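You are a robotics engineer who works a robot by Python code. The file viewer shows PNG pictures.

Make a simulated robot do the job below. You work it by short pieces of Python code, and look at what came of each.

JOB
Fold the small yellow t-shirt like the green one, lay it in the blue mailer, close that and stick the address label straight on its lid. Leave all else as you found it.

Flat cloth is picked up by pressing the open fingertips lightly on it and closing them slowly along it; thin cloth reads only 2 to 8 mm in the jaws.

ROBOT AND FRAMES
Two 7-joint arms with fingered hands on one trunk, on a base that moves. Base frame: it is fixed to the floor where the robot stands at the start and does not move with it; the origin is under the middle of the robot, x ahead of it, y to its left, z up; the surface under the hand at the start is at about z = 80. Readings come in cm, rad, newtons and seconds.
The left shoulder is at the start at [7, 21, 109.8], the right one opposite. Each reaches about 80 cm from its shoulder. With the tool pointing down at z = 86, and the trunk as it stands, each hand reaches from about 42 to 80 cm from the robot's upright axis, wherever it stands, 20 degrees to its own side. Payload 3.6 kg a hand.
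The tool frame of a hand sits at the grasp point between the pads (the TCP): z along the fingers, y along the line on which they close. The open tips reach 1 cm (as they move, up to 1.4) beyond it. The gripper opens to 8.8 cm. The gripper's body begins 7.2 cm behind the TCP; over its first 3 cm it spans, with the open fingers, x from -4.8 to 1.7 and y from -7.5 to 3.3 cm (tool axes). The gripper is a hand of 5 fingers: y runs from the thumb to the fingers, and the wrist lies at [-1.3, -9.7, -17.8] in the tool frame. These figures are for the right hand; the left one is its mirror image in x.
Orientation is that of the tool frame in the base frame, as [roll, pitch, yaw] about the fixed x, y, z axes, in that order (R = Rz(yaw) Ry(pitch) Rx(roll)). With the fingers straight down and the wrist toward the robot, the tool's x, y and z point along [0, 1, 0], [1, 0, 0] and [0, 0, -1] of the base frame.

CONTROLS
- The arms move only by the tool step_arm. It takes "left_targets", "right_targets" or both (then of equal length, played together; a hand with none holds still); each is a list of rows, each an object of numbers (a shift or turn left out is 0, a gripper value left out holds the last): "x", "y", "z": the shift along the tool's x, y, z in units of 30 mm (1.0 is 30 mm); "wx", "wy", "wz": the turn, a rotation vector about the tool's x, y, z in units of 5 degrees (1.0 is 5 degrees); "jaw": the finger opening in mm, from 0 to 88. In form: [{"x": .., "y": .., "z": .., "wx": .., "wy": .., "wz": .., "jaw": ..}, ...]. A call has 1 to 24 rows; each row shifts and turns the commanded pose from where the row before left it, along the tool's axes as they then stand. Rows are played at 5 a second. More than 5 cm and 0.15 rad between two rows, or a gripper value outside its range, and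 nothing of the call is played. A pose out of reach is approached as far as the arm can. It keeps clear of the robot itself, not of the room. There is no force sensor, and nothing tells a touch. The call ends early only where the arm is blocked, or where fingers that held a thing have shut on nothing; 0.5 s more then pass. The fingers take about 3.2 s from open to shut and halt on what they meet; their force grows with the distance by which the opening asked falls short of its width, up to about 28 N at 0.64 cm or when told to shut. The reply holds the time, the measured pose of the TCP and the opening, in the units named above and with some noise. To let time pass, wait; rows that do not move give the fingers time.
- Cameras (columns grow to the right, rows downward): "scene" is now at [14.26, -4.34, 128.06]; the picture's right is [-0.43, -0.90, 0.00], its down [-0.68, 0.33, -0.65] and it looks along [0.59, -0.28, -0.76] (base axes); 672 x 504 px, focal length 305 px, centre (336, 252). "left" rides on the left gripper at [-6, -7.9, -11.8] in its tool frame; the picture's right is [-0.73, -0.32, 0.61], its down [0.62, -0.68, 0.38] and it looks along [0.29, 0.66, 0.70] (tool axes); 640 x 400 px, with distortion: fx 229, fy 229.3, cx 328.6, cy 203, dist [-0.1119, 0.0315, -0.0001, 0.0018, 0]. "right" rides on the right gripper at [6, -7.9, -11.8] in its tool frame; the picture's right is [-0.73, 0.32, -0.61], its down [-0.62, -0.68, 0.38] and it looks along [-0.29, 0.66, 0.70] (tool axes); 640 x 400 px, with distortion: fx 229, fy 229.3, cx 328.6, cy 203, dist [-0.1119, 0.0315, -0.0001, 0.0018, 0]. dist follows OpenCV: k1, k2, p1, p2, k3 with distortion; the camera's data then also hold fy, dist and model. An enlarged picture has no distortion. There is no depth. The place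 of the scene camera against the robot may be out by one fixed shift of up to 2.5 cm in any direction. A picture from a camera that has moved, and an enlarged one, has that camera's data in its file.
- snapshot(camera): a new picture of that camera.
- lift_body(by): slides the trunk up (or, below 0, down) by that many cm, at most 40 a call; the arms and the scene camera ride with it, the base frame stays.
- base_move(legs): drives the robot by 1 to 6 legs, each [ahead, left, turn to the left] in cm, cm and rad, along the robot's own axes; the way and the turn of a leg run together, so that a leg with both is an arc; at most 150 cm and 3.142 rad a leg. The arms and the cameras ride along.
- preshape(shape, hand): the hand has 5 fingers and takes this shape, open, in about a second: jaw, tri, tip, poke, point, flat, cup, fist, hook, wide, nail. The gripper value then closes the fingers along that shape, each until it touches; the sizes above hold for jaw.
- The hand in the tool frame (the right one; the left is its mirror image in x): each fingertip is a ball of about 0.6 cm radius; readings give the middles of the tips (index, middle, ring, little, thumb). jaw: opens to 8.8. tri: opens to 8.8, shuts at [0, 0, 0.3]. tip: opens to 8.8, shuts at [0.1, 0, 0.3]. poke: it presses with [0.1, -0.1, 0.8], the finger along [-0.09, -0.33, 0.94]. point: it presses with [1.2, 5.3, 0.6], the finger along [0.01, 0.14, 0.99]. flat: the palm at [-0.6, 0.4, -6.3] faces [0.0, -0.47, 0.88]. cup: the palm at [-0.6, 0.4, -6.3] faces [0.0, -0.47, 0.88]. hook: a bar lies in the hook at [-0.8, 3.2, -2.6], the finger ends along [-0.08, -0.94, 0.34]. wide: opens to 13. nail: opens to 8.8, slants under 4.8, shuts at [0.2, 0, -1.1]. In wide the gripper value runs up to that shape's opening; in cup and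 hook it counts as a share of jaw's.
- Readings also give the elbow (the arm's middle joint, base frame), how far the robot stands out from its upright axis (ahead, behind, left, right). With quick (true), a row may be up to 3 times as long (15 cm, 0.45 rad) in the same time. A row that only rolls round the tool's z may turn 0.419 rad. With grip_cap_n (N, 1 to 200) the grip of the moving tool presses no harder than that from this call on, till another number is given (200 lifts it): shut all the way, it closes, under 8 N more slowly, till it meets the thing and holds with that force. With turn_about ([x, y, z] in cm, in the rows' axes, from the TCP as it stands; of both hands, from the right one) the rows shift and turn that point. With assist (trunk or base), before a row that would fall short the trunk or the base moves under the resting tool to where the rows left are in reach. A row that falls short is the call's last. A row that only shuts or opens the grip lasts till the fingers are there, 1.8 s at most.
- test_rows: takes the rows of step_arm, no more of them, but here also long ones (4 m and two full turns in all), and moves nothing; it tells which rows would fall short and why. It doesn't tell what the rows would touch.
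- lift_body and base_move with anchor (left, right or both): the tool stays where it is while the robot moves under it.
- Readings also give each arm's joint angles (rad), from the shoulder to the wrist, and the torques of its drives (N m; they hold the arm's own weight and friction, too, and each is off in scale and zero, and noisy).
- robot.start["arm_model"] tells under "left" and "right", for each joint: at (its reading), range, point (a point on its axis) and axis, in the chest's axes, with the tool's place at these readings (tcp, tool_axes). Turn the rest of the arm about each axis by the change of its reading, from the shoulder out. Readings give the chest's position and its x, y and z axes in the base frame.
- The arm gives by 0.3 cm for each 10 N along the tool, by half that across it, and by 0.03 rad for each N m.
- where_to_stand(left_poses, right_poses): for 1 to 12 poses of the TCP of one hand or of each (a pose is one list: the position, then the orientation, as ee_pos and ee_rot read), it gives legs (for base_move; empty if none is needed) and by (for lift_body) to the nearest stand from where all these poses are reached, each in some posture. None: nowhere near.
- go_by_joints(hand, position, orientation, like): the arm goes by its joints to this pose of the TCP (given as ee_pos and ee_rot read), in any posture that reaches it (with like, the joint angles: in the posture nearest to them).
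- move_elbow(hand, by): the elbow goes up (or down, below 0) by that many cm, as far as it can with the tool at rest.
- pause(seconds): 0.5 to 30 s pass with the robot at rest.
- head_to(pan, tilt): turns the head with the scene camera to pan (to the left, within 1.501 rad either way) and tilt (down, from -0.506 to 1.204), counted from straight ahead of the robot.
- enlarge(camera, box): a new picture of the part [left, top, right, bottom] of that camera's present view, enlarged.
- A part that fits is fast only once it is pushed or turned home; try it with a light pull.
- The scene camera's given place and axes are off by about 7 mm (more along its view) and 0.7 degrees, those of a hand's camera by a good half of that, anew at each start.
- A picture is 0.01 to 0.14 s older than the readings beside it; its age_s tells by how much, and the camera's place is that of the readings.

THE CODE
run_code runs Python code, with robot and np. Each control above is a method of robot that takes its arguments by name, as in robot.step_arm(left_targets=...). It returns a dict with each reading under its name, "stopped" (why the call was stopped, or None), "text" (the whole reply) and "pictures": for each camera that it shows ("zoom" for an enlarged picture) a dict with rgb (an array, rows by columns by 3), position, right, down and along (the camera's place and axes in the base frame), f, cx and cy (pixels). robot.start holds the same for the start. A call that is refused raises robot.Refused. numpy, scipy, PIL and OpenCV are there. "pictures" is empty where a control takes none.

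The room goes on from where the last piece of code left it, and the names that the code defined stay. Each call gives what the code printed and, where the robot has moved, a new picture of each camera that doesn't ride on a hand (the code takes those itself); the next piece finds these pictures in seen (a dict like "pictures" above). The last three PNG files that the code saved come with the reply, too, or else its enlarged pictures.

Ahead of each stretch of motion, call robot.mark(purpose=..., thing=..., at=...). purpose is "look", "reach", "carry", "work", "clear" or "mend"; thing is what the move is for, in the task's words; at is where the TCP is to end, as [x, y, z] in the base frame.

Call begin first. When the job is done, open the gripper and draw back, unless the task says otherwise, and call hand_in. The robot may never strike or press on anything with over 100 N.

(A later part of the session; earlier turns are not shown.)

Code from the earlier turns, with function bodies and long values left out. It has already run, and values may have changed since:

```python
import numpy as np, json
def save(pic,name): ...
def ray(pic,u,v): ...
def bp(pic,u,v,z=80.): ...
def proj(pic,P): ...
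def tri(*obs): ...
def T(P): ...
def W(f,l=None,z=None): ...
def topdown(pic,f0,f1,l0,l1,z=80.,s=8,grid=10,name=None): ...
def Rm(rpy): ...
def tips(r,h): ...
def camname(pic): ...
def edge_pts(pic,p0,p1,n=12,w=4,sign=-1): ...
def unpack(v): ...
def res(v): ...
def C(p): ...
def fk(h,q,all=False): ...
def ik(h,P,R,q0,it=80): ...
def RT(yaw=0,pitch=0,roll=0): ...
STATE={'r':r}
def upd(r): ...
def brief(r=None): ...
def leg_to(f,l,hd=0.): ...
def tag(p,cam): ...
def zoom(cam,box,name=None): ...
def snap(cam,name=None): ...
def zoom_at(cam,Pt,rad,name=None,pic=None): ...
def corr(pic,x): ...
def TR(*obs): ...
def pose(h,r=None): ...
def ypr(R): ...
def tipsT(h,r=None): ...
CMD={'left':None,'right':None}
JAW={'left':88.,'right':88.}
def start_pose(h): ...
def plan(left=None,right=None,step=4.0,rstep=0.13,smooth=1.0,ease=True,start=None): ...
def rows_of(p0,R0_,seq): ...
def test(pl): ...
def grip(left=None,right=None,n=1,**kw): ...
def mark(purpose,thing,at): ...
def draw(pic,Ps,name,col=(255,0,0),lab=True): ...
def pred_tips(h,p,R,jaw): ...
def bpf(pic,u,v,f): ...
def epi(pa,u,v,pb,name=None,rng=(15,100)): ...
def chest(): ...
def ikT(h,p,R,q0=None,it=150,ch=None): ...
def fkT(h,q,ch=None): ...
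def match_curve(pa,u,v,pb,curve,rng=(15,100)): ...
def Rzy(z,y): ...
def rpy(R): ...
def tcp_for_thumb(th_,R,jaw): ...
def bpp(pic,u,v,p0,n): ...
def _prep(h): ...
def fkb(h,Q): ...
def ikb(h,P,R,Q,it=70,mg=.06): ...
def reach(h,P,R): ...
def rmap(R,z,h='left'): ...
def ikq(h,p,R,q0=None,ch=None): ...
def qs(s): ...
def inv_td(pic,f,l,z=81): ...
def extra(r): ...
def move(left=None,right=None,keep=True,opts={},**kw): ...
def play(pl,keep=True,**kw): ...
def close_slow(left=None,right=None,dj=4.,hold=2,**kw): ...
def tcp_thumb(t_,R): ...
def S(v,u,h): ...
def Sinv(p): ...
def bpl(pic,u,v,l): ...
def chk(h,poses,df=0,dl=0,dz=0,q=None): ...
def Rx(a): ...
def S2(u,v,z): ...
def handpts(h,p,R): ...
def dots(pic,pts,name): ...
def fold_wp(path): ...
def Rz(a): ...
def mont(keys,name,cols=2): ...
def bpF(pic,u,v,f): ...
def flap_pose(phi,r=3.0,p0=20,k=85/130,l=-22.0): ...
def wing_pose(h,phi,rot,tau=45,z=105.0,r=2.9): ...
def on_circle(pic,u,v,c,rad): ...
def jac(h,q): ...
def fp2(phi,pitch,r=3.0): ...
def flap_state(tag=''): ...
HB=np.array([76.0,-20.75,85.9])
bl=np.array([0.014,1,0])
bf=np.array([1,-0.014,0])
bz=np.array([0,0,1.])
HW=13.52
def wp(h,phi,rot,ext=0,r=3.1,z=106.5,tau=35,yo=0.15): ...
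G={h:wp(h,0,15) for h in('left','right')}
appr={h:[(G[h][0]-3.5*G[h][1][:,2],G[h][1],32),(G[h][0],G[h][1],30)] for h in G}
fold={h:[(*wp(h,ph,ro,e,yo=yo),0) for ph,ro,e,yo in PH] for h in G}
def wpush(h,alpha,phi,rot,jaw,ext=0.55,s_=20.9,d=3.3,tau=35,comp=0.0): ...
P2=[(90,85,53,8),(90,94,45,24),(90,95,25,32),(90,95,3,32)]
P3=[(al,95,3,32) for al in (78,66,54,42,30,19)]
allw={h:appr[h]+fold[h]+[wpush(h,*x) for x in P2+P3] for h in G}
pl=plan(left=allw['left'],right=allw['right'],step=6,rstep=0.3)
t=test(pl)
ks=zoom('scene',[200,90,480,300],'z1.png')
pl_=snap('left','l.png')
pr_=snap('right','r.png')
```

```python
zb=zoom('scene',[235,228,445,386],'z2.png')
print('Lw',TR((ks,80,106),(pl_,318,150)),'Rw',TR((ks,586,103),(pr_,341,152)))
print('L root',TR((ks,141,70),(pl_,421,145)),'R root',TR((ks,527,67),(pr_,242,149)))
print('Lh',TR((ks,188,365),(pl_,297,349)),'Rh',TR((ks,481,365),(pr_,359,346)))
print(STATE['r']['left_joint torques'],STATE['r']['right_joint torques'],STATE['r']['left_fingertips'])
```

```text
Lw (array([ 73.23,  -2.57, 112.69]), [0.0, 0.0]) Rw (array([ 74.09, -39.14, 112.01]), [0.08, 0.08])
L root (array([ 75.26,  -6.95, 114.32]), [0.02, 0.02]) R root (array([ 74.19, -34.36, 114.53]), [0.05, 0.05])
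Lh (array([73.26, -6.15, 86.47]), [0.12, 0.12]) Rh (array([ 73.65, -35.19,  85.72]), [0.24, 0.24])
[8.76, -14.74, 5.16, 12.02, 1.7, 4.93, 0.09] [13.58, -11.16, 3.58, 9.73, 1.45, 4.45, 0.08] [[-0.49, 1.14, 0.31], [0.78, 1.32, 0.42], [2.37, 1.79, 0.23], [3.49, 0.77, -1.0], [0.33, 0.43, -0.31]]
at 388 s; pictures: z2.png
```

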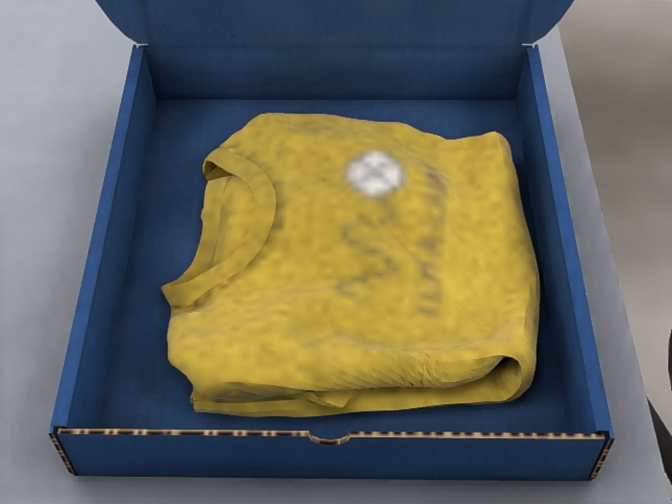

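```python
move(left=fold['left'][2:],right=fold['right'][2:],step=0.6,rstep=0.07); brief(); print(tipsT('left'),tipsT('right'))
ks=zoom('scene',[190,90,490,390],'z1.png'); pl_=snap('left','l.png'); pr_=snap('right','r.png')
```

```text
left err=[0.02 0.92 0.19] ang=1.2
 right err=[ 0.03 -0.83  0.22] ang=1.5
t=389.8 stopped=None
 left: T=[ 72.8   -6.51 106.78] grip=0.72 q=[ 1.16  0.7  -1.12  1.85  0.31 -1.32  2.32] elbow=[ 37.56  17.89 109.8 ]
 right: T=[ 72.44 -34.81 106.81] grip=0.58 q=[ 1.15  0.68 -1.12  1.86  0.28 -1.38  2.35] elbow=[ 38.04 -59.24 109.5 ]
 base f,l=[  7.19 -20.86] head-TH=0.004 chest z=118.78 headpt=[0.0, 0.801]
[[ 74.04  -5.82 106.93]
 [ 73.52  -5.36 105.91]
 [ 72.73  -4.49 104.82]
 [ 70.96  -4.24 104.43]
 [ 72.87  -5.87 106.77]] [[ 73.86 -35.66 106.91]
 [ 72.9  -36.14 105.89]
 [ 71.84 -36.22 104.97]
 [ 70.5  -36.96 104.5 ]
 [ 72.49 -34.99 106.95]]
at 390 s; pictures: scene, z1.png, l.png, r.png
```

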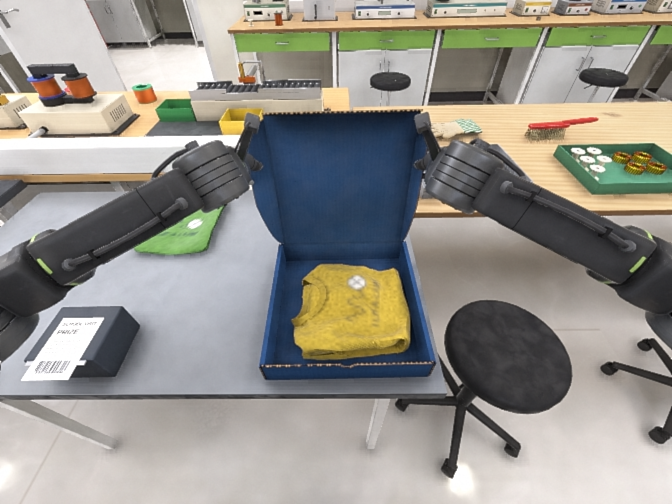

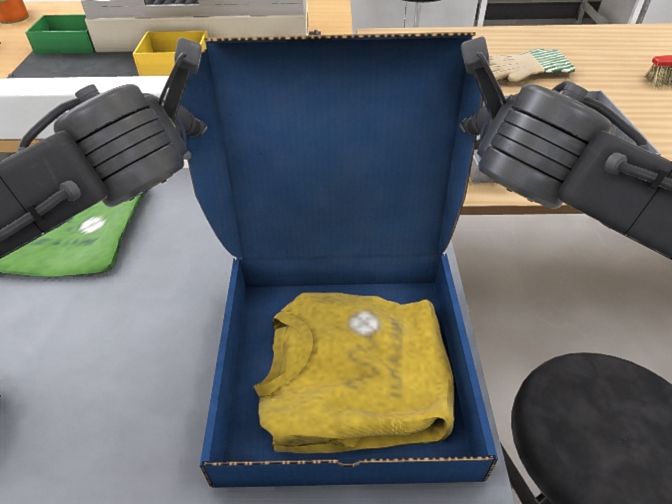

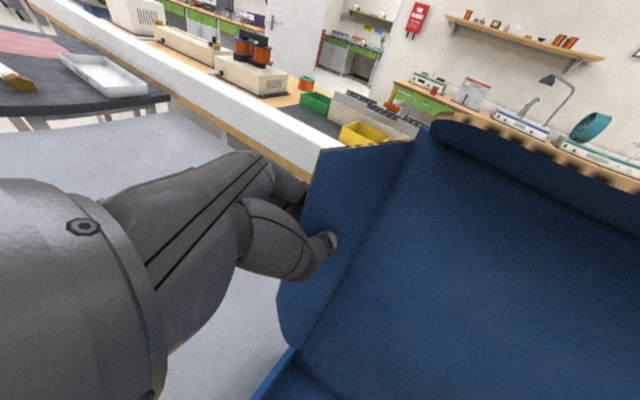

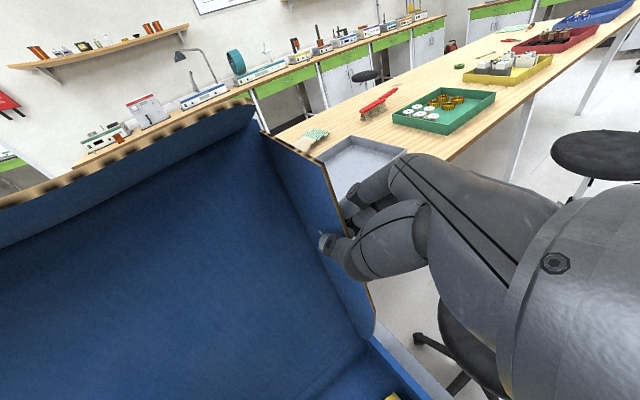

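```python
zb=zoom('scene',[240,228,455,389],'z2.png')
print('front',T(bp(C(ks),211,486,80)),T(bp(C(ks),486,481,80)),'top',T(bp(C(ks),201,463,85.85)),T(bp(C(ks),497,458,85.85)))
print('Lh',TR((ks,237,258),(pl_,296,349)),'Rh',TR((ks,445,254),(pr_,371,338)))
print('L root',T(bp(C(pl_),414,141,114.3)),'Lw',T(bp(C(pl_),320,150,112.5)))
print('R root',T(bp(C(pr_),272,137,114.3)),'Rw',T(bp(C(pr_),323,163,112.5)))
print('table edge',T(bp(C(ks),500,470,80)),T(bp(C(ks),455,262,80)))
print(STATE['r']['left_joint torques'],STATE['r']['right_joint torques'],STATE['r']['left_fingertips'],STATE['r']['right_fingertips'])
```

```text
front [43.94 -6.92 80.  ] [ 44.5  -36.94  80.  ] top [44.   -6.99 85.85] [ 44.51 -36.86  85.85]
Lh (array([72.44, -7.2 , 86.88]), [0.18, 0.18]) Rh (array([ 72.48, -35.59,  87.25]), [0.02, 0.02])
L root [ 74.97  -7.67 114.3 ] Lw [ 72.7   -3.89 112.5 ]
R root [ 74.07 -34.74 114.3 ] Rw [ 72.32 -36.22 112.5 ]
table edge [ 45.71 -38.72  80.  ] [ 78.1  -38.98  80.  ]
[9.29, -13.59, 4.67, 9.89, 1.4, 4.75, -0.03] [12.08, -9.56, 2.79, 7.24, 1.45, 3.84, -0.23] [[-0.45, 1.3, 0.4], [0.78, 1.35, 0.41], [2.34, 1.57, 0.1], [3.55, 0.71, -0.97], [0.2, 0.56, -0.26]] [[0.46, 1.51, 0.51], [-0.98, 1.35, 0.22], [-2.26, 0.81, -0.01], [-3.51, 0.64, -1.0], [0.08, 0.18, -0.13]]
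at 390 s; pictures: z2.png
```

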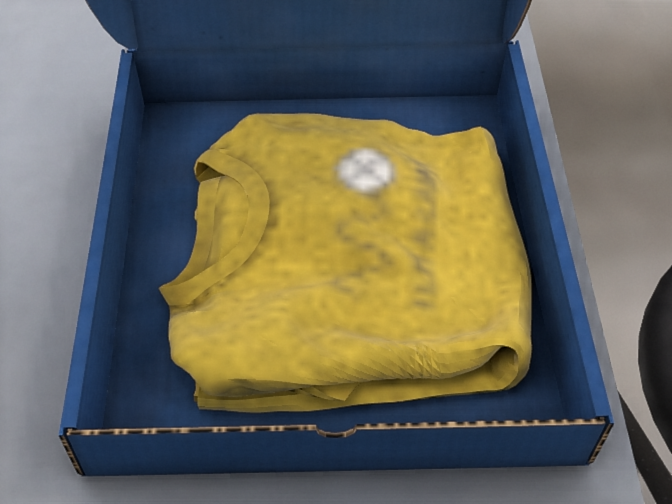

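```python
for z in (85.85,86.5,87.2):
    print(z,T(bp(C(zb),128,50,z)),T(bp(C(zb),514,42,z)))
print('front top',T(bp(C(zb),61,432,85.85)),T(bp(C(zb),612,421,85.85)),'bot',T(bp(C(zb),80,474,80)),T(bp(C(zb),592,464,80)))
zl=zoom('left',[240,300,400,400],'z1.png'); zr=zoom('right',[320,300,480,400],'z2.png'); zt=zoom('scene',[240,100,440,250],'z3.png')
```

```text
85.85 [73.31 -6.72 85.85] [ 73.87 -35.87  85.85]
86.5 [72.66 -6.91 86.5 ] [ 73.2  -35.68  86.5 ]
87.2 [71.95 -7.11 87.2 ] [ 72.49 -35.48  87.2 ]
front top [43.91 -6.98 85.85] [ 44.51 -36.86  85.85] bot [43.89 -6.93 80.  ] [ 44.49 -36.96  80.  ]
at 390 s; pictures: z1.png, z2.png, z3.png
```

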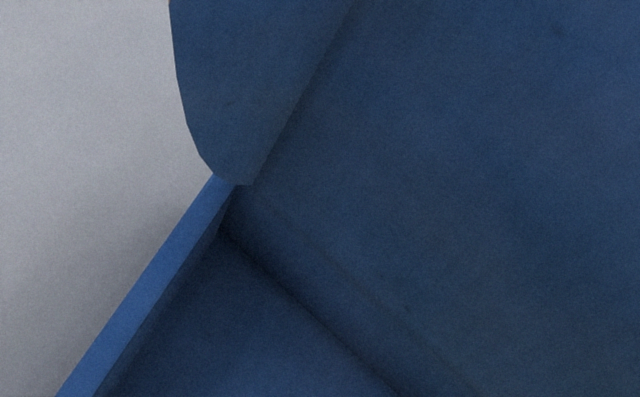

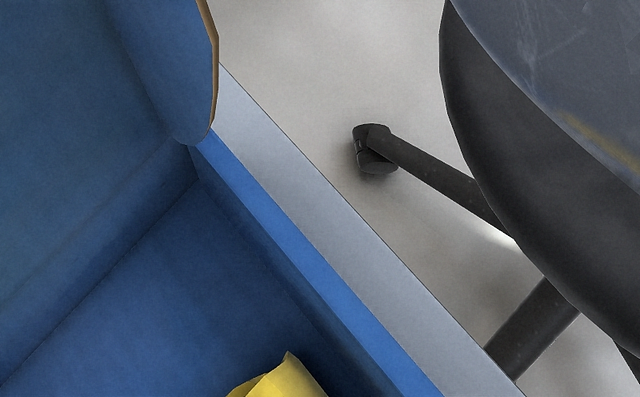

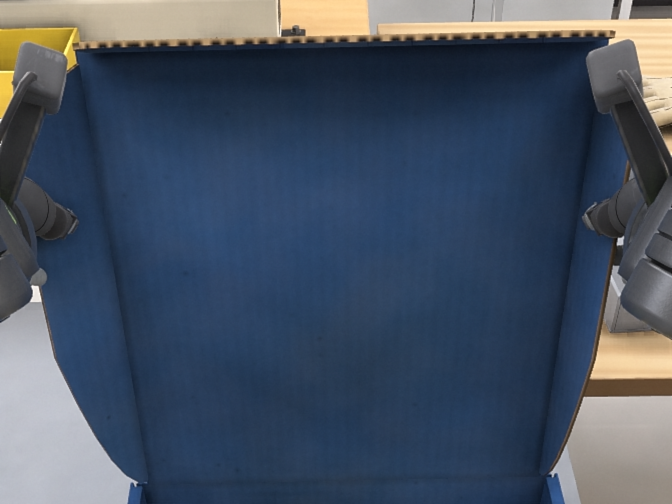

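```python
def Rwing(h,rot,tau=35,yaw=0.):
    s=1 if h=='left' else -1; return Rz(s*rot+yaw)@RT(0,0,-s*(90-tau))
pl=plan(left=[((72.3,-8.3,106.55),Rwing('left',58),0)],right=[((72.3,-32.7,106.55),Rwing('right',46),0)],step=0.45,rstep=0.05)
t=test(pl); print(t['text'][:100])
if 'every row is in reach' in t['text']:
    play(pl); brief(); print(tipsT('left'),tipsT('right'))
    ks=zoom('scene',[190,90,490,390],'z1.png'); pl_=snap('left','l.png'); pr_=snap('right','r.png')
```

```text
every row is in reach
left fingertips at the last pose, as now bent (base frame): [[62.9, -38.9, 106.5], [62.6, -38.2, 105.5], [62.2, -37.2, 104.4], [60.6, -36.3, 104.1], [61.7, -38.5, 106.4]]
right fingertips at the last pose, as now bent (base frame): [[52.9, -60.8, 106.5], [52.0, -61.0, 105.5], [50.7, -60.9, 104.5], [49.3, -61.2, 104.1], [51.8, -59.9, 106.5]]
every row is in reach
left fingertips at the last pose, as now bent (base frame): [[62.9, -38.9, 106
 left err=[-0.01  0.91  0.26] ang=1.9
 right err=[ 0.09 -1.22  0.26] ang=2.3
t=391.2 stopped=None
 left: T=[ 72.29  -7.39 106.81] grip=0.72 q=[ 1.31  0.67 -1.33  1.85  0.32 -1.44  2.52] elbow=[ 39.1   16.96 112.8 ]
 right: T=[ 72.39 -33.92 106.81] grip=0.58 q=[ 1.15  0.71 -1.11  1.86  0.34 -1.26  2.27] elbow=[ 37.53 -60.04 109.7 ]
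 base f,l=[  7.19 -20.88] head-TH=0.004 chest z=118.72 headpt=[0.0, 0.801]
[[ 73.59  -6.26 106.94]
 [ 72.95  -5.99 105.97]
 [ 71.6   -5.96 105.07]
 [ 70.22  -5.26 104.54]
 [ 72.47  -7.21 107.09]] [[ 73.88 -34.68 106.8 ]
 [ 73.05 -35.15 105.86]
 [ 71.73 -35.36 105.13]
 [ 70.72 -36.31 104.51]
 [ 72.55 -34.02 107.02]]
at 391 s; pictures: scene, z1.png, l.png, r.png
```

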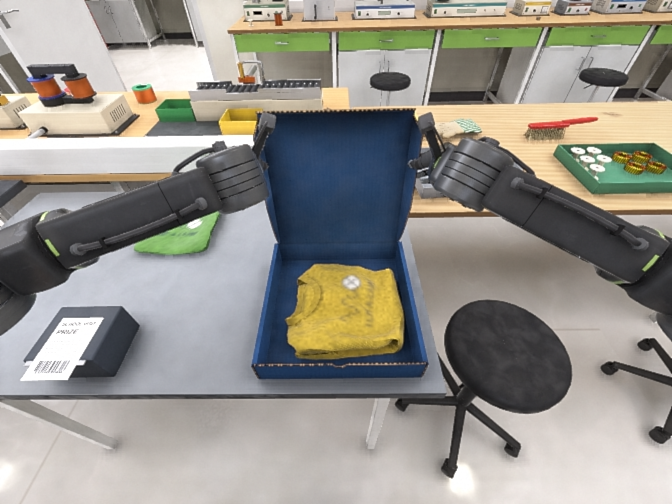

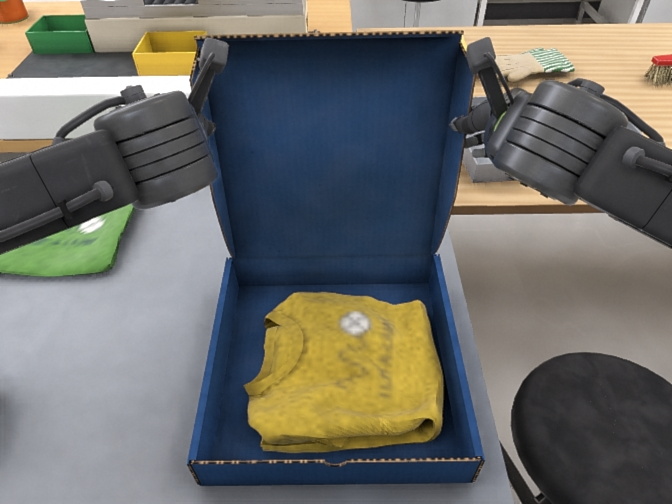

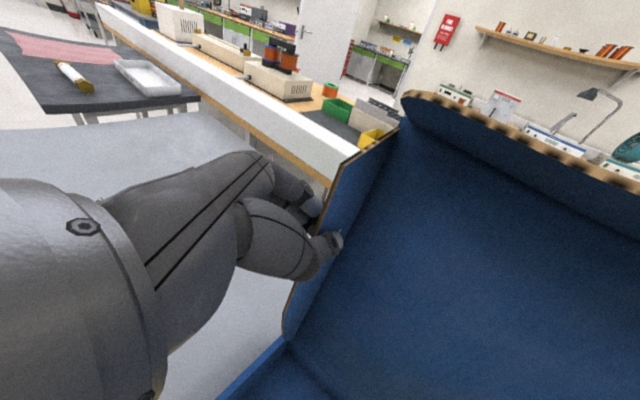

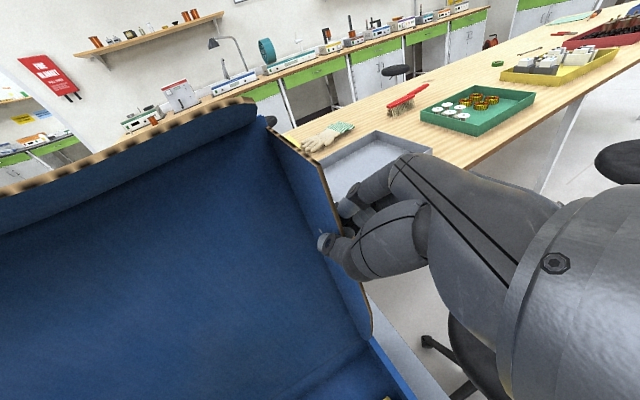

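```python
pl=plan(left=[((72.3,-8.4,106.55),Rwing('left',55),13),((72.5,-9.5,106.55),Rwing('left',53),20)],right=[((72.3,-32.8,106.55),Rwing('right',50),13),((72.4,-31.7,106.55),Rwing('right',53),20)],step=[0.04,0.35],rstep=0.05)
t=test(pl); print(t['text'][:100],len(pl['left'][1]))
if 'every row is in reach' in t['text']:
    play(pl); brief(); print(tipsT('left'),tipsT('right'))
    ks=zoom('scene',[190,90,490,390],'z1.png'); pl_=snap('left','l.png'); pr_=snap('right','r.png')
```

```text
every row is in reach
left fingertips at the last pose, as now bent (base frame): [[62.9, -40.0, 106.4], [62.4, -39.5, 105.4], [61.4, -38.7, 104.6], [60.6, -37.4, 104.0], [61.4, -40.1, 106.6]]
right fingertips at the last pose, as now bent (base frame): [[53.4, -59.8, 106.4], [52.4, -59.7, 105.3], [51.1, -59.3, 104.6], [49.8, -59.6, 104.0], [52.5, -58.6, 106.6]]
every row is in reach
left fingertips at the last pose, as now bent (base frame): [[62.9, -40.0, 106 7
 left err=[0.07 0.01 0.08] ang=0.4
 right err=[ 0.01 -0.04  0.05] ang=0.3
t=393.2 stopped=None
 left: T=[ 72.57  -9.49 106.63] grip=2.36 q=[ 1.3   0.67 -1.32  1.84  0.35 -1.33  2.47] elbow=[ 39.14  16.87 112.6 ]
 right: T=[ 72.41 -31.74 106.6 ] grip=2.0 q=[ 1.15  0.61 -1.13  1.84  0.27 -1.4   2.34] elbow=[ 39.15 -57.39 109.  ]
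 base f,l=[  7.19 -20.87] head-TH=0.004 chest z=118.72 headpt=[0.0, 0.801]
[[ 73.31  -8.96 107.04]
 [ 73.25  -7.95 105.77]
 [ 72.44  -7.43 104.71]
 [ 71.35  -6.38 104.19]
 [ 71.69 -10.87 106.48]] [[ 72.95 -32.01 107.02]
 [ 73.29 -33.13 105.62]
 [ 72.34 -33.93 104.67]
 [ 71.25 -34.93 104.27]
 [ 71.6  -30.3  106.4 ]]
at 394 s; pictures: scene, z1.png, l.png, r.png
```

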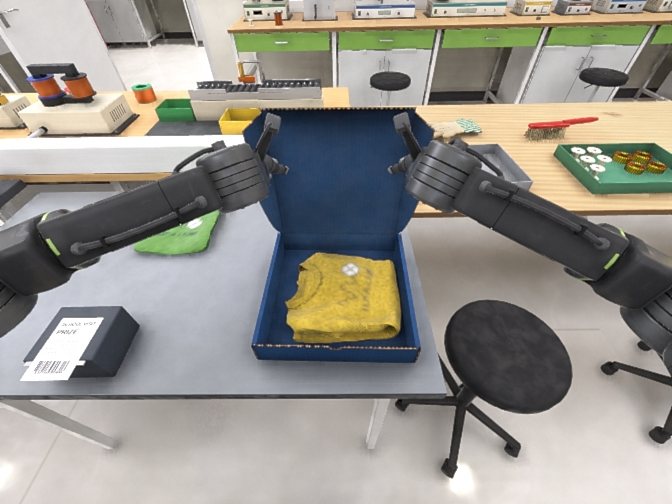

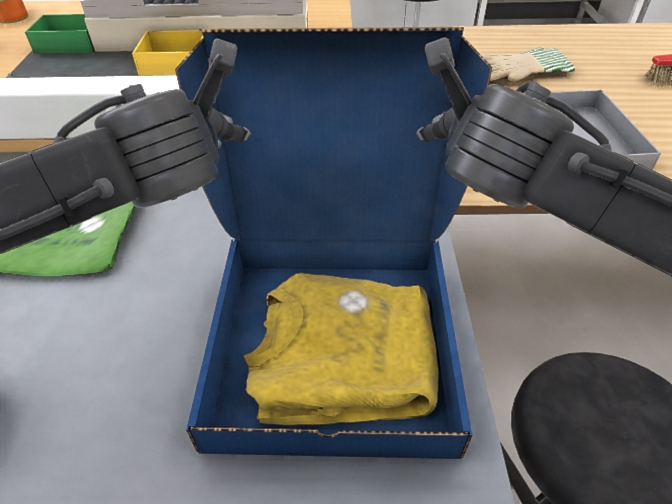

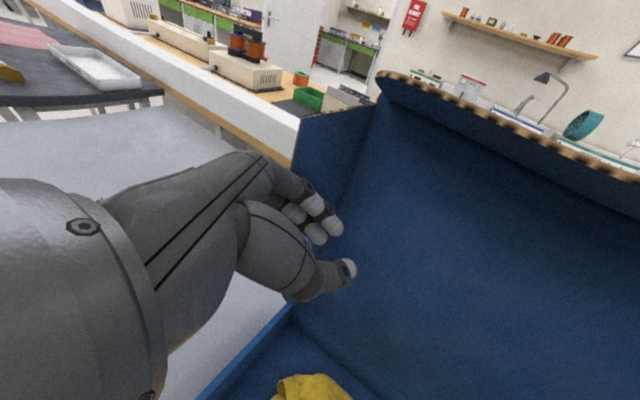

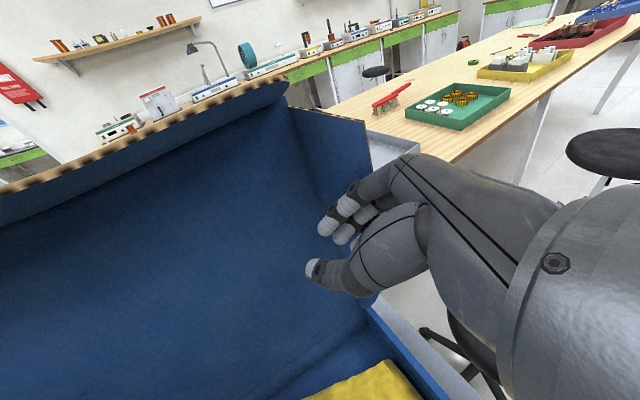

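```python
zt=zoom('scene',[225,95,445,260],'z1.png'); zb=zoom('scene',[235,220,445,378],'z2.png'); zl=zoom('left',[270,60,430,160],'z3.png'); zr=zoom('right',[250,70,410,170])
print('Lw',TR((ks,176,68),(pl_,300,118)),'Rw',TR((ks,491,66),(pr_,364,121)))
print('L root',TR((ks,204,40),(pl_,375,105)),'R root',TR((ks,462,36),(pr_,289,107)))
print('Lw z',T(bp(C(pl_),300,118,112.5)),'Rw z',T(bp(C(pr_),364,121,112.5)),'roots',T(bp(C(pl_),375,105,114.3)),T(bp(C(pr_),289,107,114.3)))
```

```text
Lw (array([ 73.11,  -4.75, 113.17]), [0.11, 0.11]) Rw (array([ 72.81, -36.48, 113.14]), [0.01, 0.01])
L root (array([ 78.15,  -6.85, 114.  ]), [0.01, 0.01]) R root (array([ 77.72, -34.29, 114.13]), [0.04, 0.04])
Lw z [ 74.24  -3.92 112.5 ] Rw z [ 74.06 -37.41 112.5 ] roots [ 76.98  -7.23 114.3 ] [ 77.   -34.07 114.3 ]
at 394 s; pictures: z1.png, z2.png, z3.png
```

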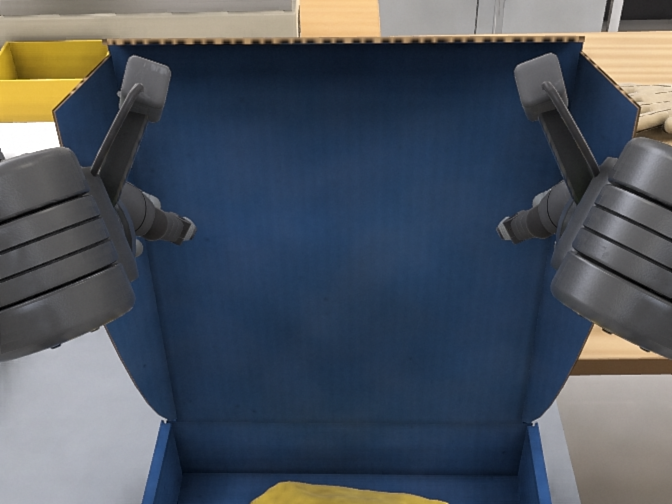

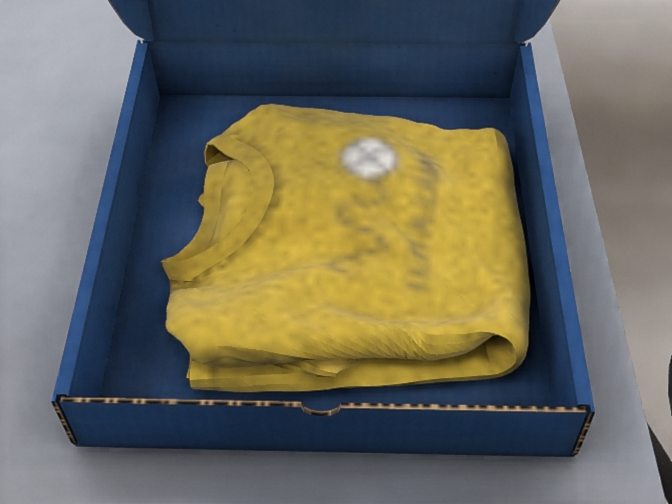

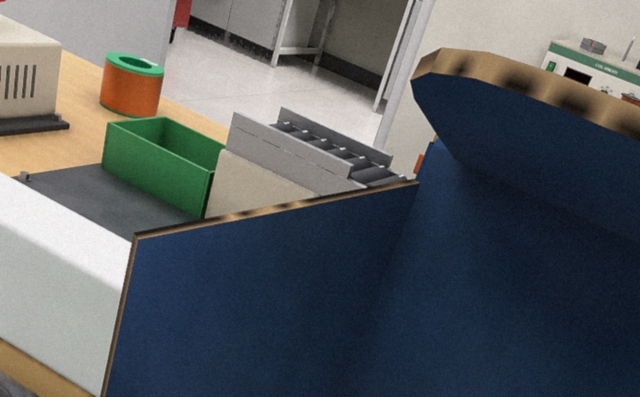

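```python
print('front bot',T(bp(C(zb),74,445,80)),T(bp(C(zb),575,455,80)),'top',T(bp(C(zb),53,400,85.85)),T(bp(C(zb),594,410,85.85)))
print('hinge',T(bp(C(zb),142,41,85.85)),T(bp(C(zb),527,43,85.85)))
print('Lw',TR((zt,53,110),(zl,133,236)),T(bp(C(zt),53,110,112.5)),'Rw',T(bp(C(zt),640,107,112.5)))
print('roots',TR((zt,107,53),(zl,419,183)),T(bp(C(zt),107,53,114.25)),T(bp(C(zt),584,51,114.25)))
print('shirt',T(bp(C(zb),190,386,81)),T(bp(C(zb),530,270,82.5)),T(bp(C(zb),265,104,83)),T(bp(C(zb),163,262,81)))
```

```text
front bot [47.69 -4.87 80.  ] [ 47.06 -34.79  80.  ] top [47.67 -4.9  85.85] [ 47.03 -34.84  85.85]
hinge [77.1  -5.87 85.85] [ 76.51 -35.21  85.85]
Lw (array([ 74.37,  -3.89, 112.57]), [0.06, 0.06]) [ 74.67  -3.79 112.5 ] Rw [ 73.95 -37.26 112.5 ]
roots (array([ 79.93,  -6.28, 113.63]), [0.1, 0.1]) [ 78.23  -6.63 114.25] [ 77.43 -34.42 114.25]
shirt [ 51.   -11.66  81.  ] [ 58.38 -33.37  82.5 ] [ 73.05 -15.34  83.  ] [60.15 -8.87 81.  ]
at 394 s; pictures: none, as the robot has not moved
```

```python
mark('mend','blue mailer',(71,-43,107))
pl=plan(left=[((69.5,-7.5,106.6),Rwing('left',45,33),20),((68.5,-2,107),Rwing('left',22,28),20),((71.5,2.5,107.3),Rwing('left',6,25),20)],
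        right=[((69.2,-33.7,106.6),Rwing('right',45,33),20),((68,-39.2,107),Rwing('right',22,28),20),((71,-43.7,107.3),Rwing('right',6,25),20)],step=[2,3,3],rstep=0.13)
t=test(pl); print(t['text'][:300])
if 'every row is in reach' in t['text']:
    play(pl)
    r=upd(robot.preshape(shape='poke',hand='left')); r=upd(robot.preshape(shape='poke',hand='right')); brief()
    print(r['left_fingertips'],r['right_fingertips'],r['left_grip_width'],r['left_shape'],r['right_shape'])
    ks=zoom('scene',[190,90,490,390],'z1.png'); pl_=snap('left','l.png'); pr_=snap('right','r.png')
```

```text
every row is in reach
left fingertips at the last pose, as now bent (base frame): [[67.0, -29.1, 107.6], [67.3, -28.6, 106.4], [67.6, -27.8, 105.2], [68.2, -26.5, 104.5], [64.2, -27.8, 107.2]]
right fingertips at the last pose, as now bent (base frame): [[47.2, -70.2, 107.6], [47.0, -70.7, 106.3], [46.6, -71.5, 105.2], [46.0, -72.8, 104.5], [44.4, -68.7, 107.1]]
every row is in reach
left fingertips at the last pose, as now bent (base frame): [[67.0, -29.1, 107.6], [67.3, -28.6, 106.4], [67.6, -27.8, 105.2], [68.2, -26.5, 104.5], [64.2, -27.8, 107.2]]
right fingertips at the last pose, as now bent (base frame): [[47.2, -70.2, 107.6], [47.0, -70.7, 106.3], [
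 left err=[0.04 0.02 0.06] ang=0.1
 right err=[ 0.   -0.14  0.02] ang=0.2
t=399.3 stopped=None
 left: T=[ 71.55   2.5  107.32] grip=0.0 q=[ 1.25  1.04 -1.26  1.41  2.26 -0.55  0.37] elbow=[ 31.42  25.06 114.1 ]
 right: T=[ 71.  -43.8 107.3] grip=0.0 q=[ 1.12  1.03 -1.07  1.46  2.08 -0.58  0.48] elbow=[ 31.09 -67.04 112.2 ]
 base f,l=[  7.19 -20.87] head-TH=0.004 chest z=118.77 headpt=[0.0, 0.801]
[[-0.15, -0.03, 0.23], [0.77, -0.25, -3.97], [2.04, -0.68, -4.61], [3.2, -0.7, -5.12], [-0.51, -0.24, -3.45]] [[0.12, 0.26, 0.36], [-0.8, -0.31, -3.71], [-2.09, -0.63, -4.46], [-3.31, -0.69, -4.79], [1.01, -0.04, -3.17]] 0.0 poke poke
at 399 s; pictures: scene, z1.png, l.png, r.png
```

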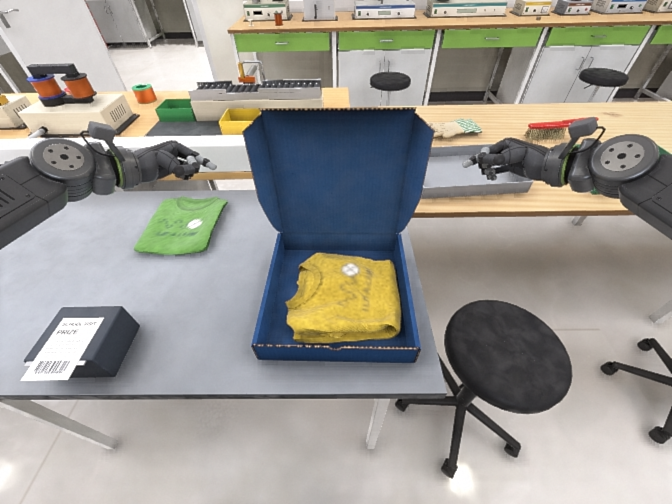

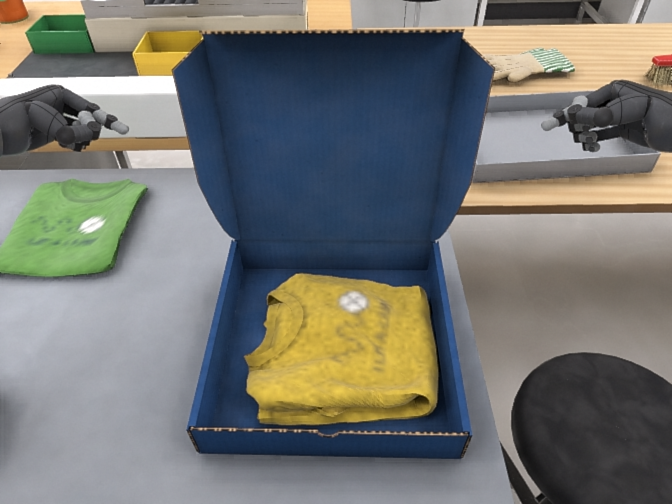

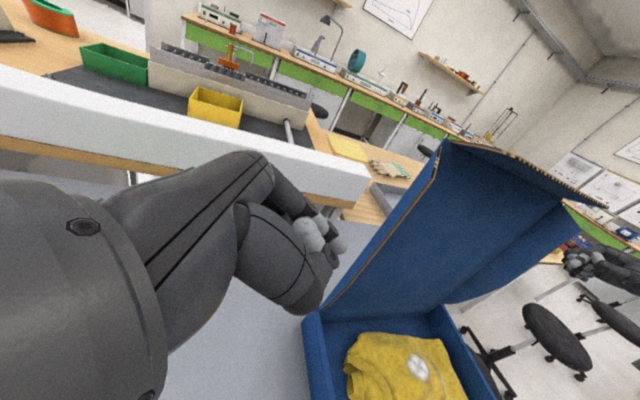

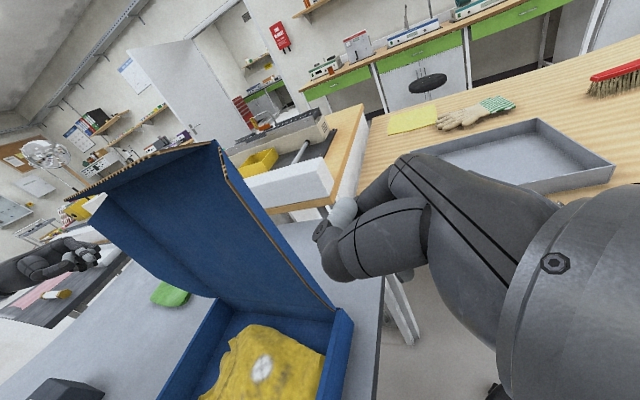

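```python
print('Lw',TR((ks,173,69),(pl_,434,178)),'Rw',TR((ks,494,68),(pr_,225,176)))
print('Lroot',TR((ks,203,41),(pl_,440,150)),'Rroot',TR((ks,463,39),(pr_,218,150)))
print('Lk',match_curve(ks,198,182,pl_,[(400,221),(375,252),(350,285)],rng=(40,90)),'Rk',match_curve(ks,472,180,pr_,[(255,218),(280,252),(305,285)],rng=(40,90)))
print('Lh',TR((ks,235,240),(pl_,319,312)),'Rh',TR((ks,435,241),(pr_,337,308)))
zl=zoom('left',[400,130,480,200],'z1.png'); zr=zoom('right',[180,130,260,200],'z2.png')
```

```text
Lw (array([ 74.27,  -4.03, 112.71]), [0.01, 0.01]) Rw (array([ 73.49, -37.04, 112.86]), [0.16, 0.16])
Lroot (array([ 77.96,  -6.77, 113.93]), [0.11, 0.11]) Rroot (array([ 77.01, -34.26, 114.17]), [0.04, 0.04])
Lk (array([73.59, -3.92, 98.84]), array([350., 285.]), np.float64(0.5)) Rk (array([ 72.67, -37.1 ,  99.38]), array([305., 285.]), np.float64(0.2))
Lh (array([76.22, -6.17, 86.54]), [0.15, 0.15]) Rh (array([ 76.05, -34.74,  86.53]), [0.16, 0.16])
at 399 s; pictures: z1.png, z2.png
```

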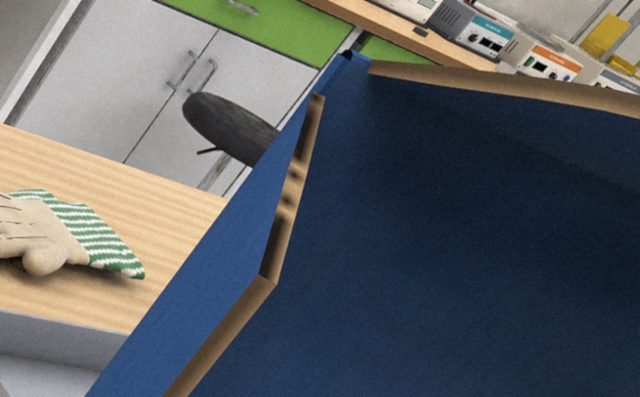

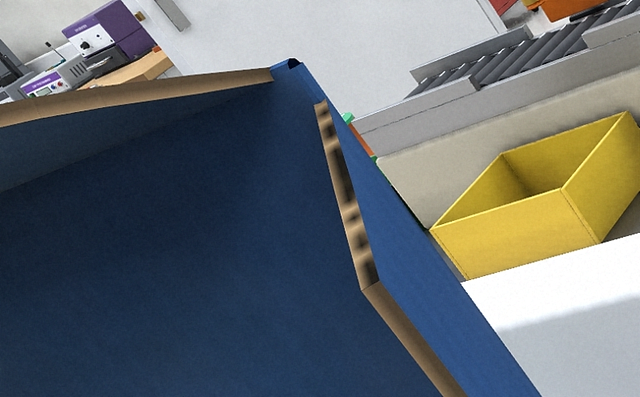

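```python
HB=np.array([76.85,-20.55,85.9]); yw=-1.3; bl=np.array([-np.sin(np.radians(yw)),1,0]); bf=np.array([1,np.sin(np.radians(yw)),0]); HW=13.55
def pk(h,alpha,phi,rot,d,ext=0.,s_=21.0,tau=25,comp=0.0):
    s=1 if h=='left' else -1; al=np.radians(alpha); a_=np.radians(phi)
    a=-np.cos(al)*bf+np.sin(al)*bz; n=-np.sin(al)*bf-np.cos(al)*bz
    R=Rwing(h,rot,tau)
    tip=HB+(s_-comp)*a+s*HW*bl+d*(np.sin(a_)*n+s*np.cos(a_)*bl)+0.75*(-np.cos(a_)*n+s*np.sin(a_)*bl)-s*ext*bl
    return tip-R@np.array([-0.13*s,-0.1,0.25]),R,None
PA=[(91.6,22,8,3.9,0),(91.6,48,8,3.9,0)]
PB=[(91.4,65,9,3.75,.15),(91,78,10,3.6,.3),(90.5,89,11,3.5,.42)]
PC=[(al,89,11,3.5,.42,21.0,25,c) for al,c in ((80,.15),(68,.15),(56,.1),(44,.05),(32,0),(20,0))]
w={h:[pk(h,*x) for x in PA+PB+PC] for h in('left','right')}
print([np.round(x[0],1) for x in w['left']])
JAW.update(left=0.,right=0.); CMD.update(left=None,right=None)
pl=plan(left=w['left'],right=w['right'],step=4); t=test(pl); print(t['text'][:400])
```

```text
[array([ 77.1,  -2.8, 106.9]), array([ 75.5,  -3.5, 106.9]), array([ 74.7,  -4.5, 107. ]), array([ 74.2,  -5.5, 106.9]), array([ 73.9,  -6.2, 106.9]), array([ 70.2,  -6.2, 105.8]), array([ 66.2,  -6.1, 103.9]), array([ 62.6,  -6. , 101.3]), array([59.7, -5.9, 97.9]), array([57.6, -5.9, 94.1]), array([56.3, -5.8, 89.8])]
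every row is in reach
left fingertips at the last pose, as now bent (base frame): [[48.4, -29.6, 89.8], [49.1, -25.4, 90.8], [49.1, -24.2, 89.8], [49.2, -23.3, 89.1], [48.9, -26.4, 91.6]]
right fingertips at the last pose, as now bent (base frame): [[36.2, -54.6, 89.8], [33.4, -57.5, 90.7], [32.4, -58.3, 89.8], [31.9, -58.9, 89.0], [34.3, -56.7, 92.1]]
every row is in reach
left fingertips at the last pose, as now bent (base frame): [[48.4, -29.6, 89.8], [49.1, -25.4, 90.8], [49.1, -24.2, 89.8], [49.2, -23.3, 89.1], [48.9, -26.4, 91.6]]
right fingertips at the last pose, as now bent (base frame): [[36.2, -54.6, 89.8], [33.4, -57.5, 90.7], [32.4, -58.3, 89.8], [31.9, -58.9, 89.0], [34.3, -56.7, 92.1]]
at 399 s; pictures: scene
```

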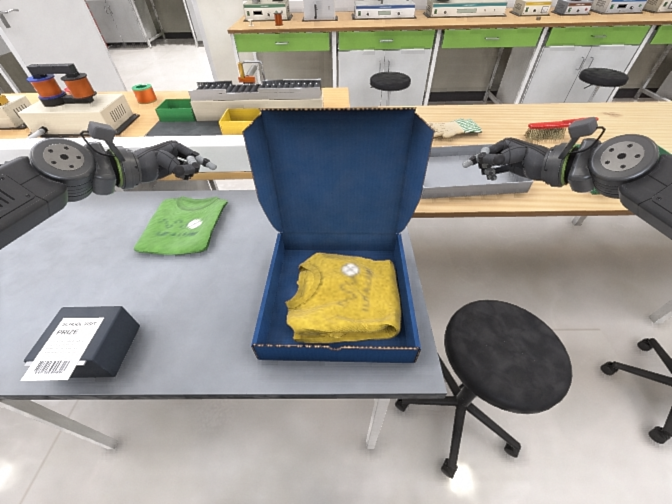

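```python
try:
    print('PA',PA);print('PB',PB);print('PC',PC)
except Exception as e: print(e)
for h in w:
    print(h)
    for p,R,j in w[h]:
        print(np.round(p,2), np.round(R[:,2],2), np.round(R[:,1],2), j)
ps=snap('scene','s0.png'); pl_=snap('left','l0.png'); pr_=snap('right','r0.png')
brief()
```

```text
PA [(91.6, 22, 8, 3.9, 0), (91.6, 48, 8, 3.9, 0)]
PB [(91.4, 65, 9, 3.75, 0.15), (91, 78, 10, 3.6, 0.3), (90.5, 89, 11, 3.5, 0.42)]
PC [(80, 89, 11, 3.5, 0.42, 21.0, 25, 0.15), (68, 89, 11, 3.5, 0.42, 21.0, 25, 0.15), (56, 89, 11, 3.5, 0.42, 21.0, 25, 0.1), (44, 89, 11, 3.5, 0.42, 21.0, 25, 0.05), (32, 89, 11, 3.5, 0.42, 21.0, 25, 0), (20, 89, 11, 3.5, 0.42, 21.0, 25, 0)]
left
[ 77.13  -2.81 106.9 ] [ 0.13 -0.9  -0.42] [0.99 0.14 0.  ] None
[ 75.48  -3.5  106.95] [ 0.13 -0.9  -0.42] [0.99 0.14 0.  ] None
[ 74.69  -4.53 106.96] [ 0.14 -0.9  -0.42] [0.99 0.16 0.  ] None
[ 74.24  -5.46 106.94] [ 0.16 -0.89 -0.42] [0.98 0.17 0.  ] None
[ 73.91  -6.24 106.92] [ 0.17 -0.89 -0.42] [0.98 0.19 0.  ] None
[ 70.16  -6.15 105.82] [ 0.17 -0.89 -0.42] [0.98 0.19 0.  ] None
[ 66.17  -6.06 103.91] [ 0.17 -0.89 -0.42] [0.98 0.19 0.  ] None
[ 62.63  -5.98 101.27] [ 0.17 -0.89 -0.42] [0.98 0.19 0.  ] None
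[59.72 -5.92 97.93] [ 0.17 -0.89 -0.42] [0.98 0.19 0.  ] None
[57.55 -5.87 94.06] [ 0.17 -0.89 -0.42] [0.98 0.19 0.  ] None
[56.28 -5.84 89.79] [ 0.17 -0.89 -0.42] [0.98 0.19 0.  ] None
right
[ 76.34 -38.29 106.9 ] [ 0.13  0.9  -0.42] [ 0.99 -0.14  0.  ] None
[ 74.72 -37.52 106.95] [ 0.13  0.9  -0.42] [ 0.99 -0.14  0.  ] None
[ 73.98 -36.45 106.96] [ 0.14  0.9  -0.42] [ 0.99 -0.16  0.  ] None
[ 73.57 -35.51 106.94] [ 0.16  0.89 -0.42] [ 0.98 -0.17  0.  ] None
[ 73.28 -34.71 106.92] [ 0.17  0.89 -0.42] [ 0.98 -0.19  0.  ] None
[ 69.52 -34.63 105.82] [ 0.17  0.89 -0.42] [ 0.98 -0.19  0.  ] None
[ 65.54 -34.54 103.91] [ 0.17  0.89 -0.42] [ 0.98 -0.19  0.  ] None
[ 62.   -34.46 101.27] [ 0.17  0.89 -0.42] [ 0.98 -0.19  0.  ] None
[ 59.09 -34.39  97.93] [ 0.17  0.89 -0.42] [ 0.98 -0.19  0.  ] None
[ 56.92 -34.34  94.06] [ 0.17  0.89 -0.42] [ 0.98 -0.19  0.  ] None
[ 55.65 -34.31  89.79] [ 0.17  0.89 -0.42] [ 0.98 -0.19  0.  ] None
t=399.3 stopped=None
 left: T=[ 71.55   2.5  107.32] grip=0.0 q=[ 1.25  1.04 -1.26  1.41  2.26 -0.55  0.37] elbow=[ 31.42  25.06 114.1 ]
 right: T=[ 71.  -43.8 107.3] grip=0.0 q=[ 1.12  1.03 -1.07  1.46  2.08 -0.58  0.48] elbow=[ 31.09 -67.04 112.2 ]
 base f,l=[  7.19 -20.87] head-TH=0.004 chest z=118.77 headpt=[0.0, 0.801]
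at 399 s; pictures: s0.png, l0.png, r0.png
```

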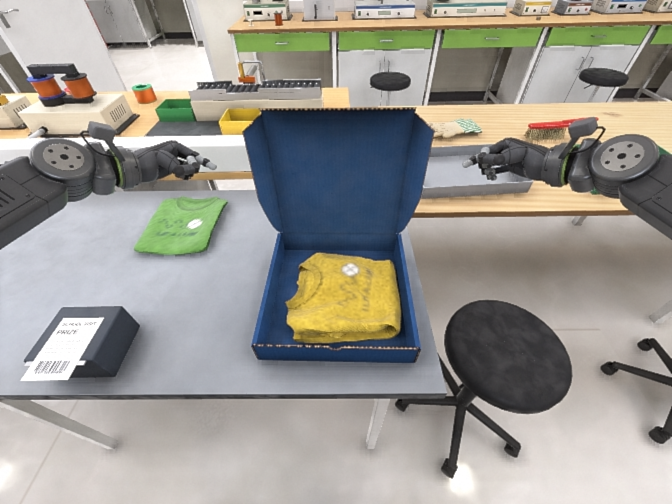

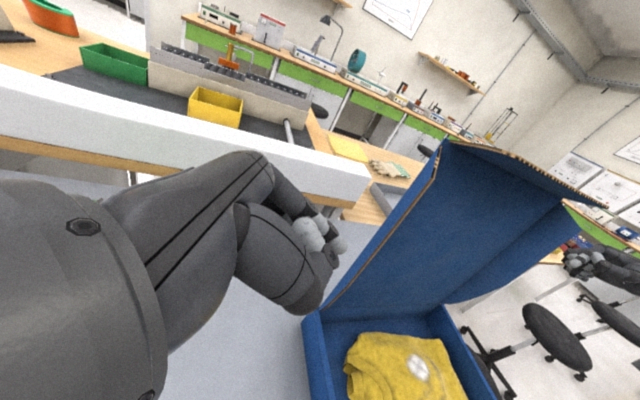

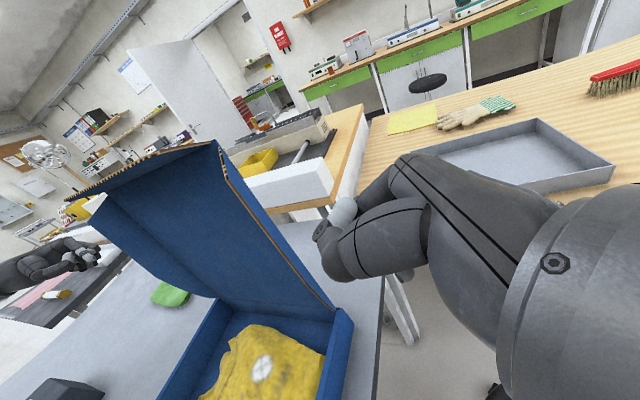

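```python
def lidpts(alpha,phiL,phiR,psi,HB_=None):
    H_=HB if HB_ is None else HB_
    al=np.radians(alpha); a=-np.cos(al)*bf+np.sin(al)*bz; n=-np.sin(al)*bf-np.cos(al)*bz
    P=[]
    for s,phi in((1,phiL),(-1,phiR)):
        a_=np.radians(phi)
        for s_ in (0,10,20,29.1): P.append(H_+s_*a+s*HW*bl)
        for s_ in (12.6,17,21,26.5): P.append(H_+s_*a+s*HW*bl+5*(np.sin(a_)*n+s*np.cos(a_)*bl))
    p_=np.radians(psi)
    for l_ in (-10,0,10): P.append(H_+29.1*a+l_*bl+5.4*(np.sin(p_)*n+np.cos(p_)*a))
    return P
for h in('left','right'): print(h,np.round(pose(h)[1],2), np.round(tipsT(h),1))
P=lidpts(91.6,51,51,73)
dots(ps,P,'s0d.png');dots(pl_,P,'l0d.png');dots(pr_,P,'r0d.png')
```

```text
left [[-0.05  0.99  0.09]
 [ 0.42  0.11 -0.9 ]
 [-0.91 -0.   -0.42]] [[ 71.5   2.2 107.4]
 [ 70.9   6.4 108.3]
 [ 70.3   7.4 107.4]
 [ 70.2   8.4 106.6]
 [ 71.    5.4 109.2]]
right [[ 0.04  0.99  0.1 ]
 [ 0.42 -0.1   0.9 ]
 [ 0.91  0.   -0.42]] [[ 71.3 -43.4 107.3]
 [ 70.3 -47.4 108.1]
 [ 69.9 -48.6 107.3]
 [ 69.7 -49.4 106.3]
 [ 70.7 -46.2 109.6]]
at 399 s; pictures: s0d.png, l0d.png, r0d.png
```

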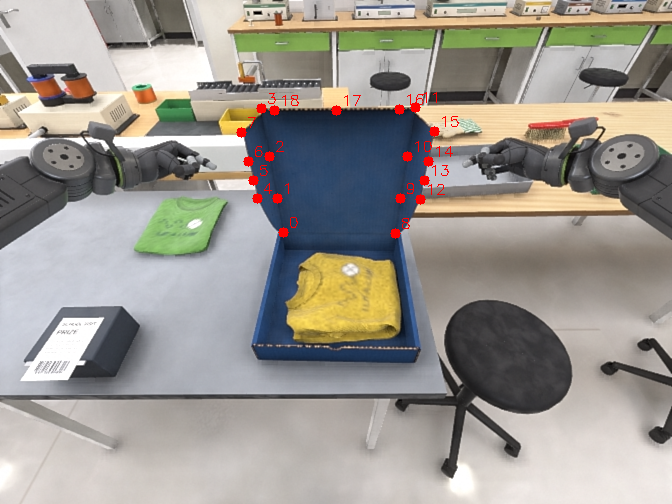

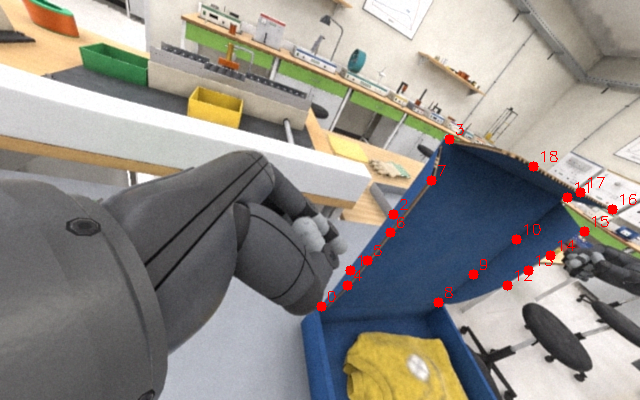

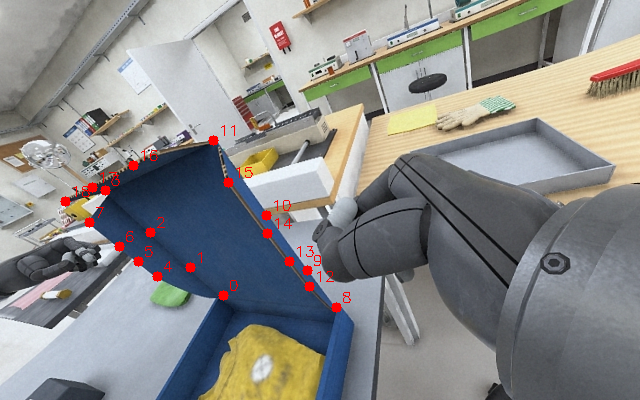

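```python
plA=plan(left=w['left'][:2],right=w['right'][:2],step=[3.0,1.2])
t=test(plA)
if 'every row is in reach' in t['text']:
    mark('reach','the mailer lid wings',w['left'][1][0])
    play(plA)
    mark('work','the mailer lid wings',w['left'][4][0])
    move(left=w['left'][2:5],right=w['right'][2:5],step=0.6)
    brief()
    for h in('left','right'): print(h,np.round(tipsT(h)[0],2), np.round(pose(h)[0]-w[h][4][0],2) )
ps=snap('scene','s0.png'); pl_=snap('left','l0.png'); pr_=snap('right','r0.png')
P=lidpts(90.5,89,89,73)
dots(ps,P,'s0d.png');dots(pl_,P,'l0d.png');dots(pr_,P,'r0d.png')
```

```text
every row is in reach
left fingertips at the last pose, as now bent (base frame): [[66.7, -35.6, 107.0], [67.7, -31.5, 108.0], [67.7, -30.3, 107.0], [67.9, -29.4, 106.3], [67.4, -32.5, 108.9]]
right fingertips at the last pose, as now bent (base frame): [[52.1, -65.7, 106.9], [49.4, -68.7, 107.8], [48.5, -69.5, 106.9], [48.0, -70.1, 106.1], [50.3, -67.8, 109.2]]
 left err=[0.07 0.02 0.03] ang=0.2
 right err=[ 0.08  0.05 -0.03] ang=0.3
 left err=[0.01 0.28 0.08] ang=0.2
 right err=[ 0.06 -0.22  0.07] ang=0.4
t=402.9 stopped=None
 left: T=[ 73.92  -5.96 107.  ] grip=0.0 q=[ 1.52  0.9  -1.67  1.5   1.95 -0.22  0.88] elbow=[ 35.29  22.24 117.5 ]
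 right: T=[ 73.34 -34.94 106.99] grip=0.0 q=[ 1.35  0.9  -1.42  1.55  1.57 -0.33  1.16] elbow=[ 35.14 -64.36 114.6 ]
 base f,l=[  7.19 -20.87] head-TH=0.004 chest z=118.73 headpt=[0.0, 0.801]
left [ 74.1   -6.26 107.01] [0.01 0.28 0.08]
right [ 73.63 -34.7  107.04] [ 0.06 -0.22  0.07]
at 403 s; pictures: scene, s0d.png, l0d.png, r0d.png
```

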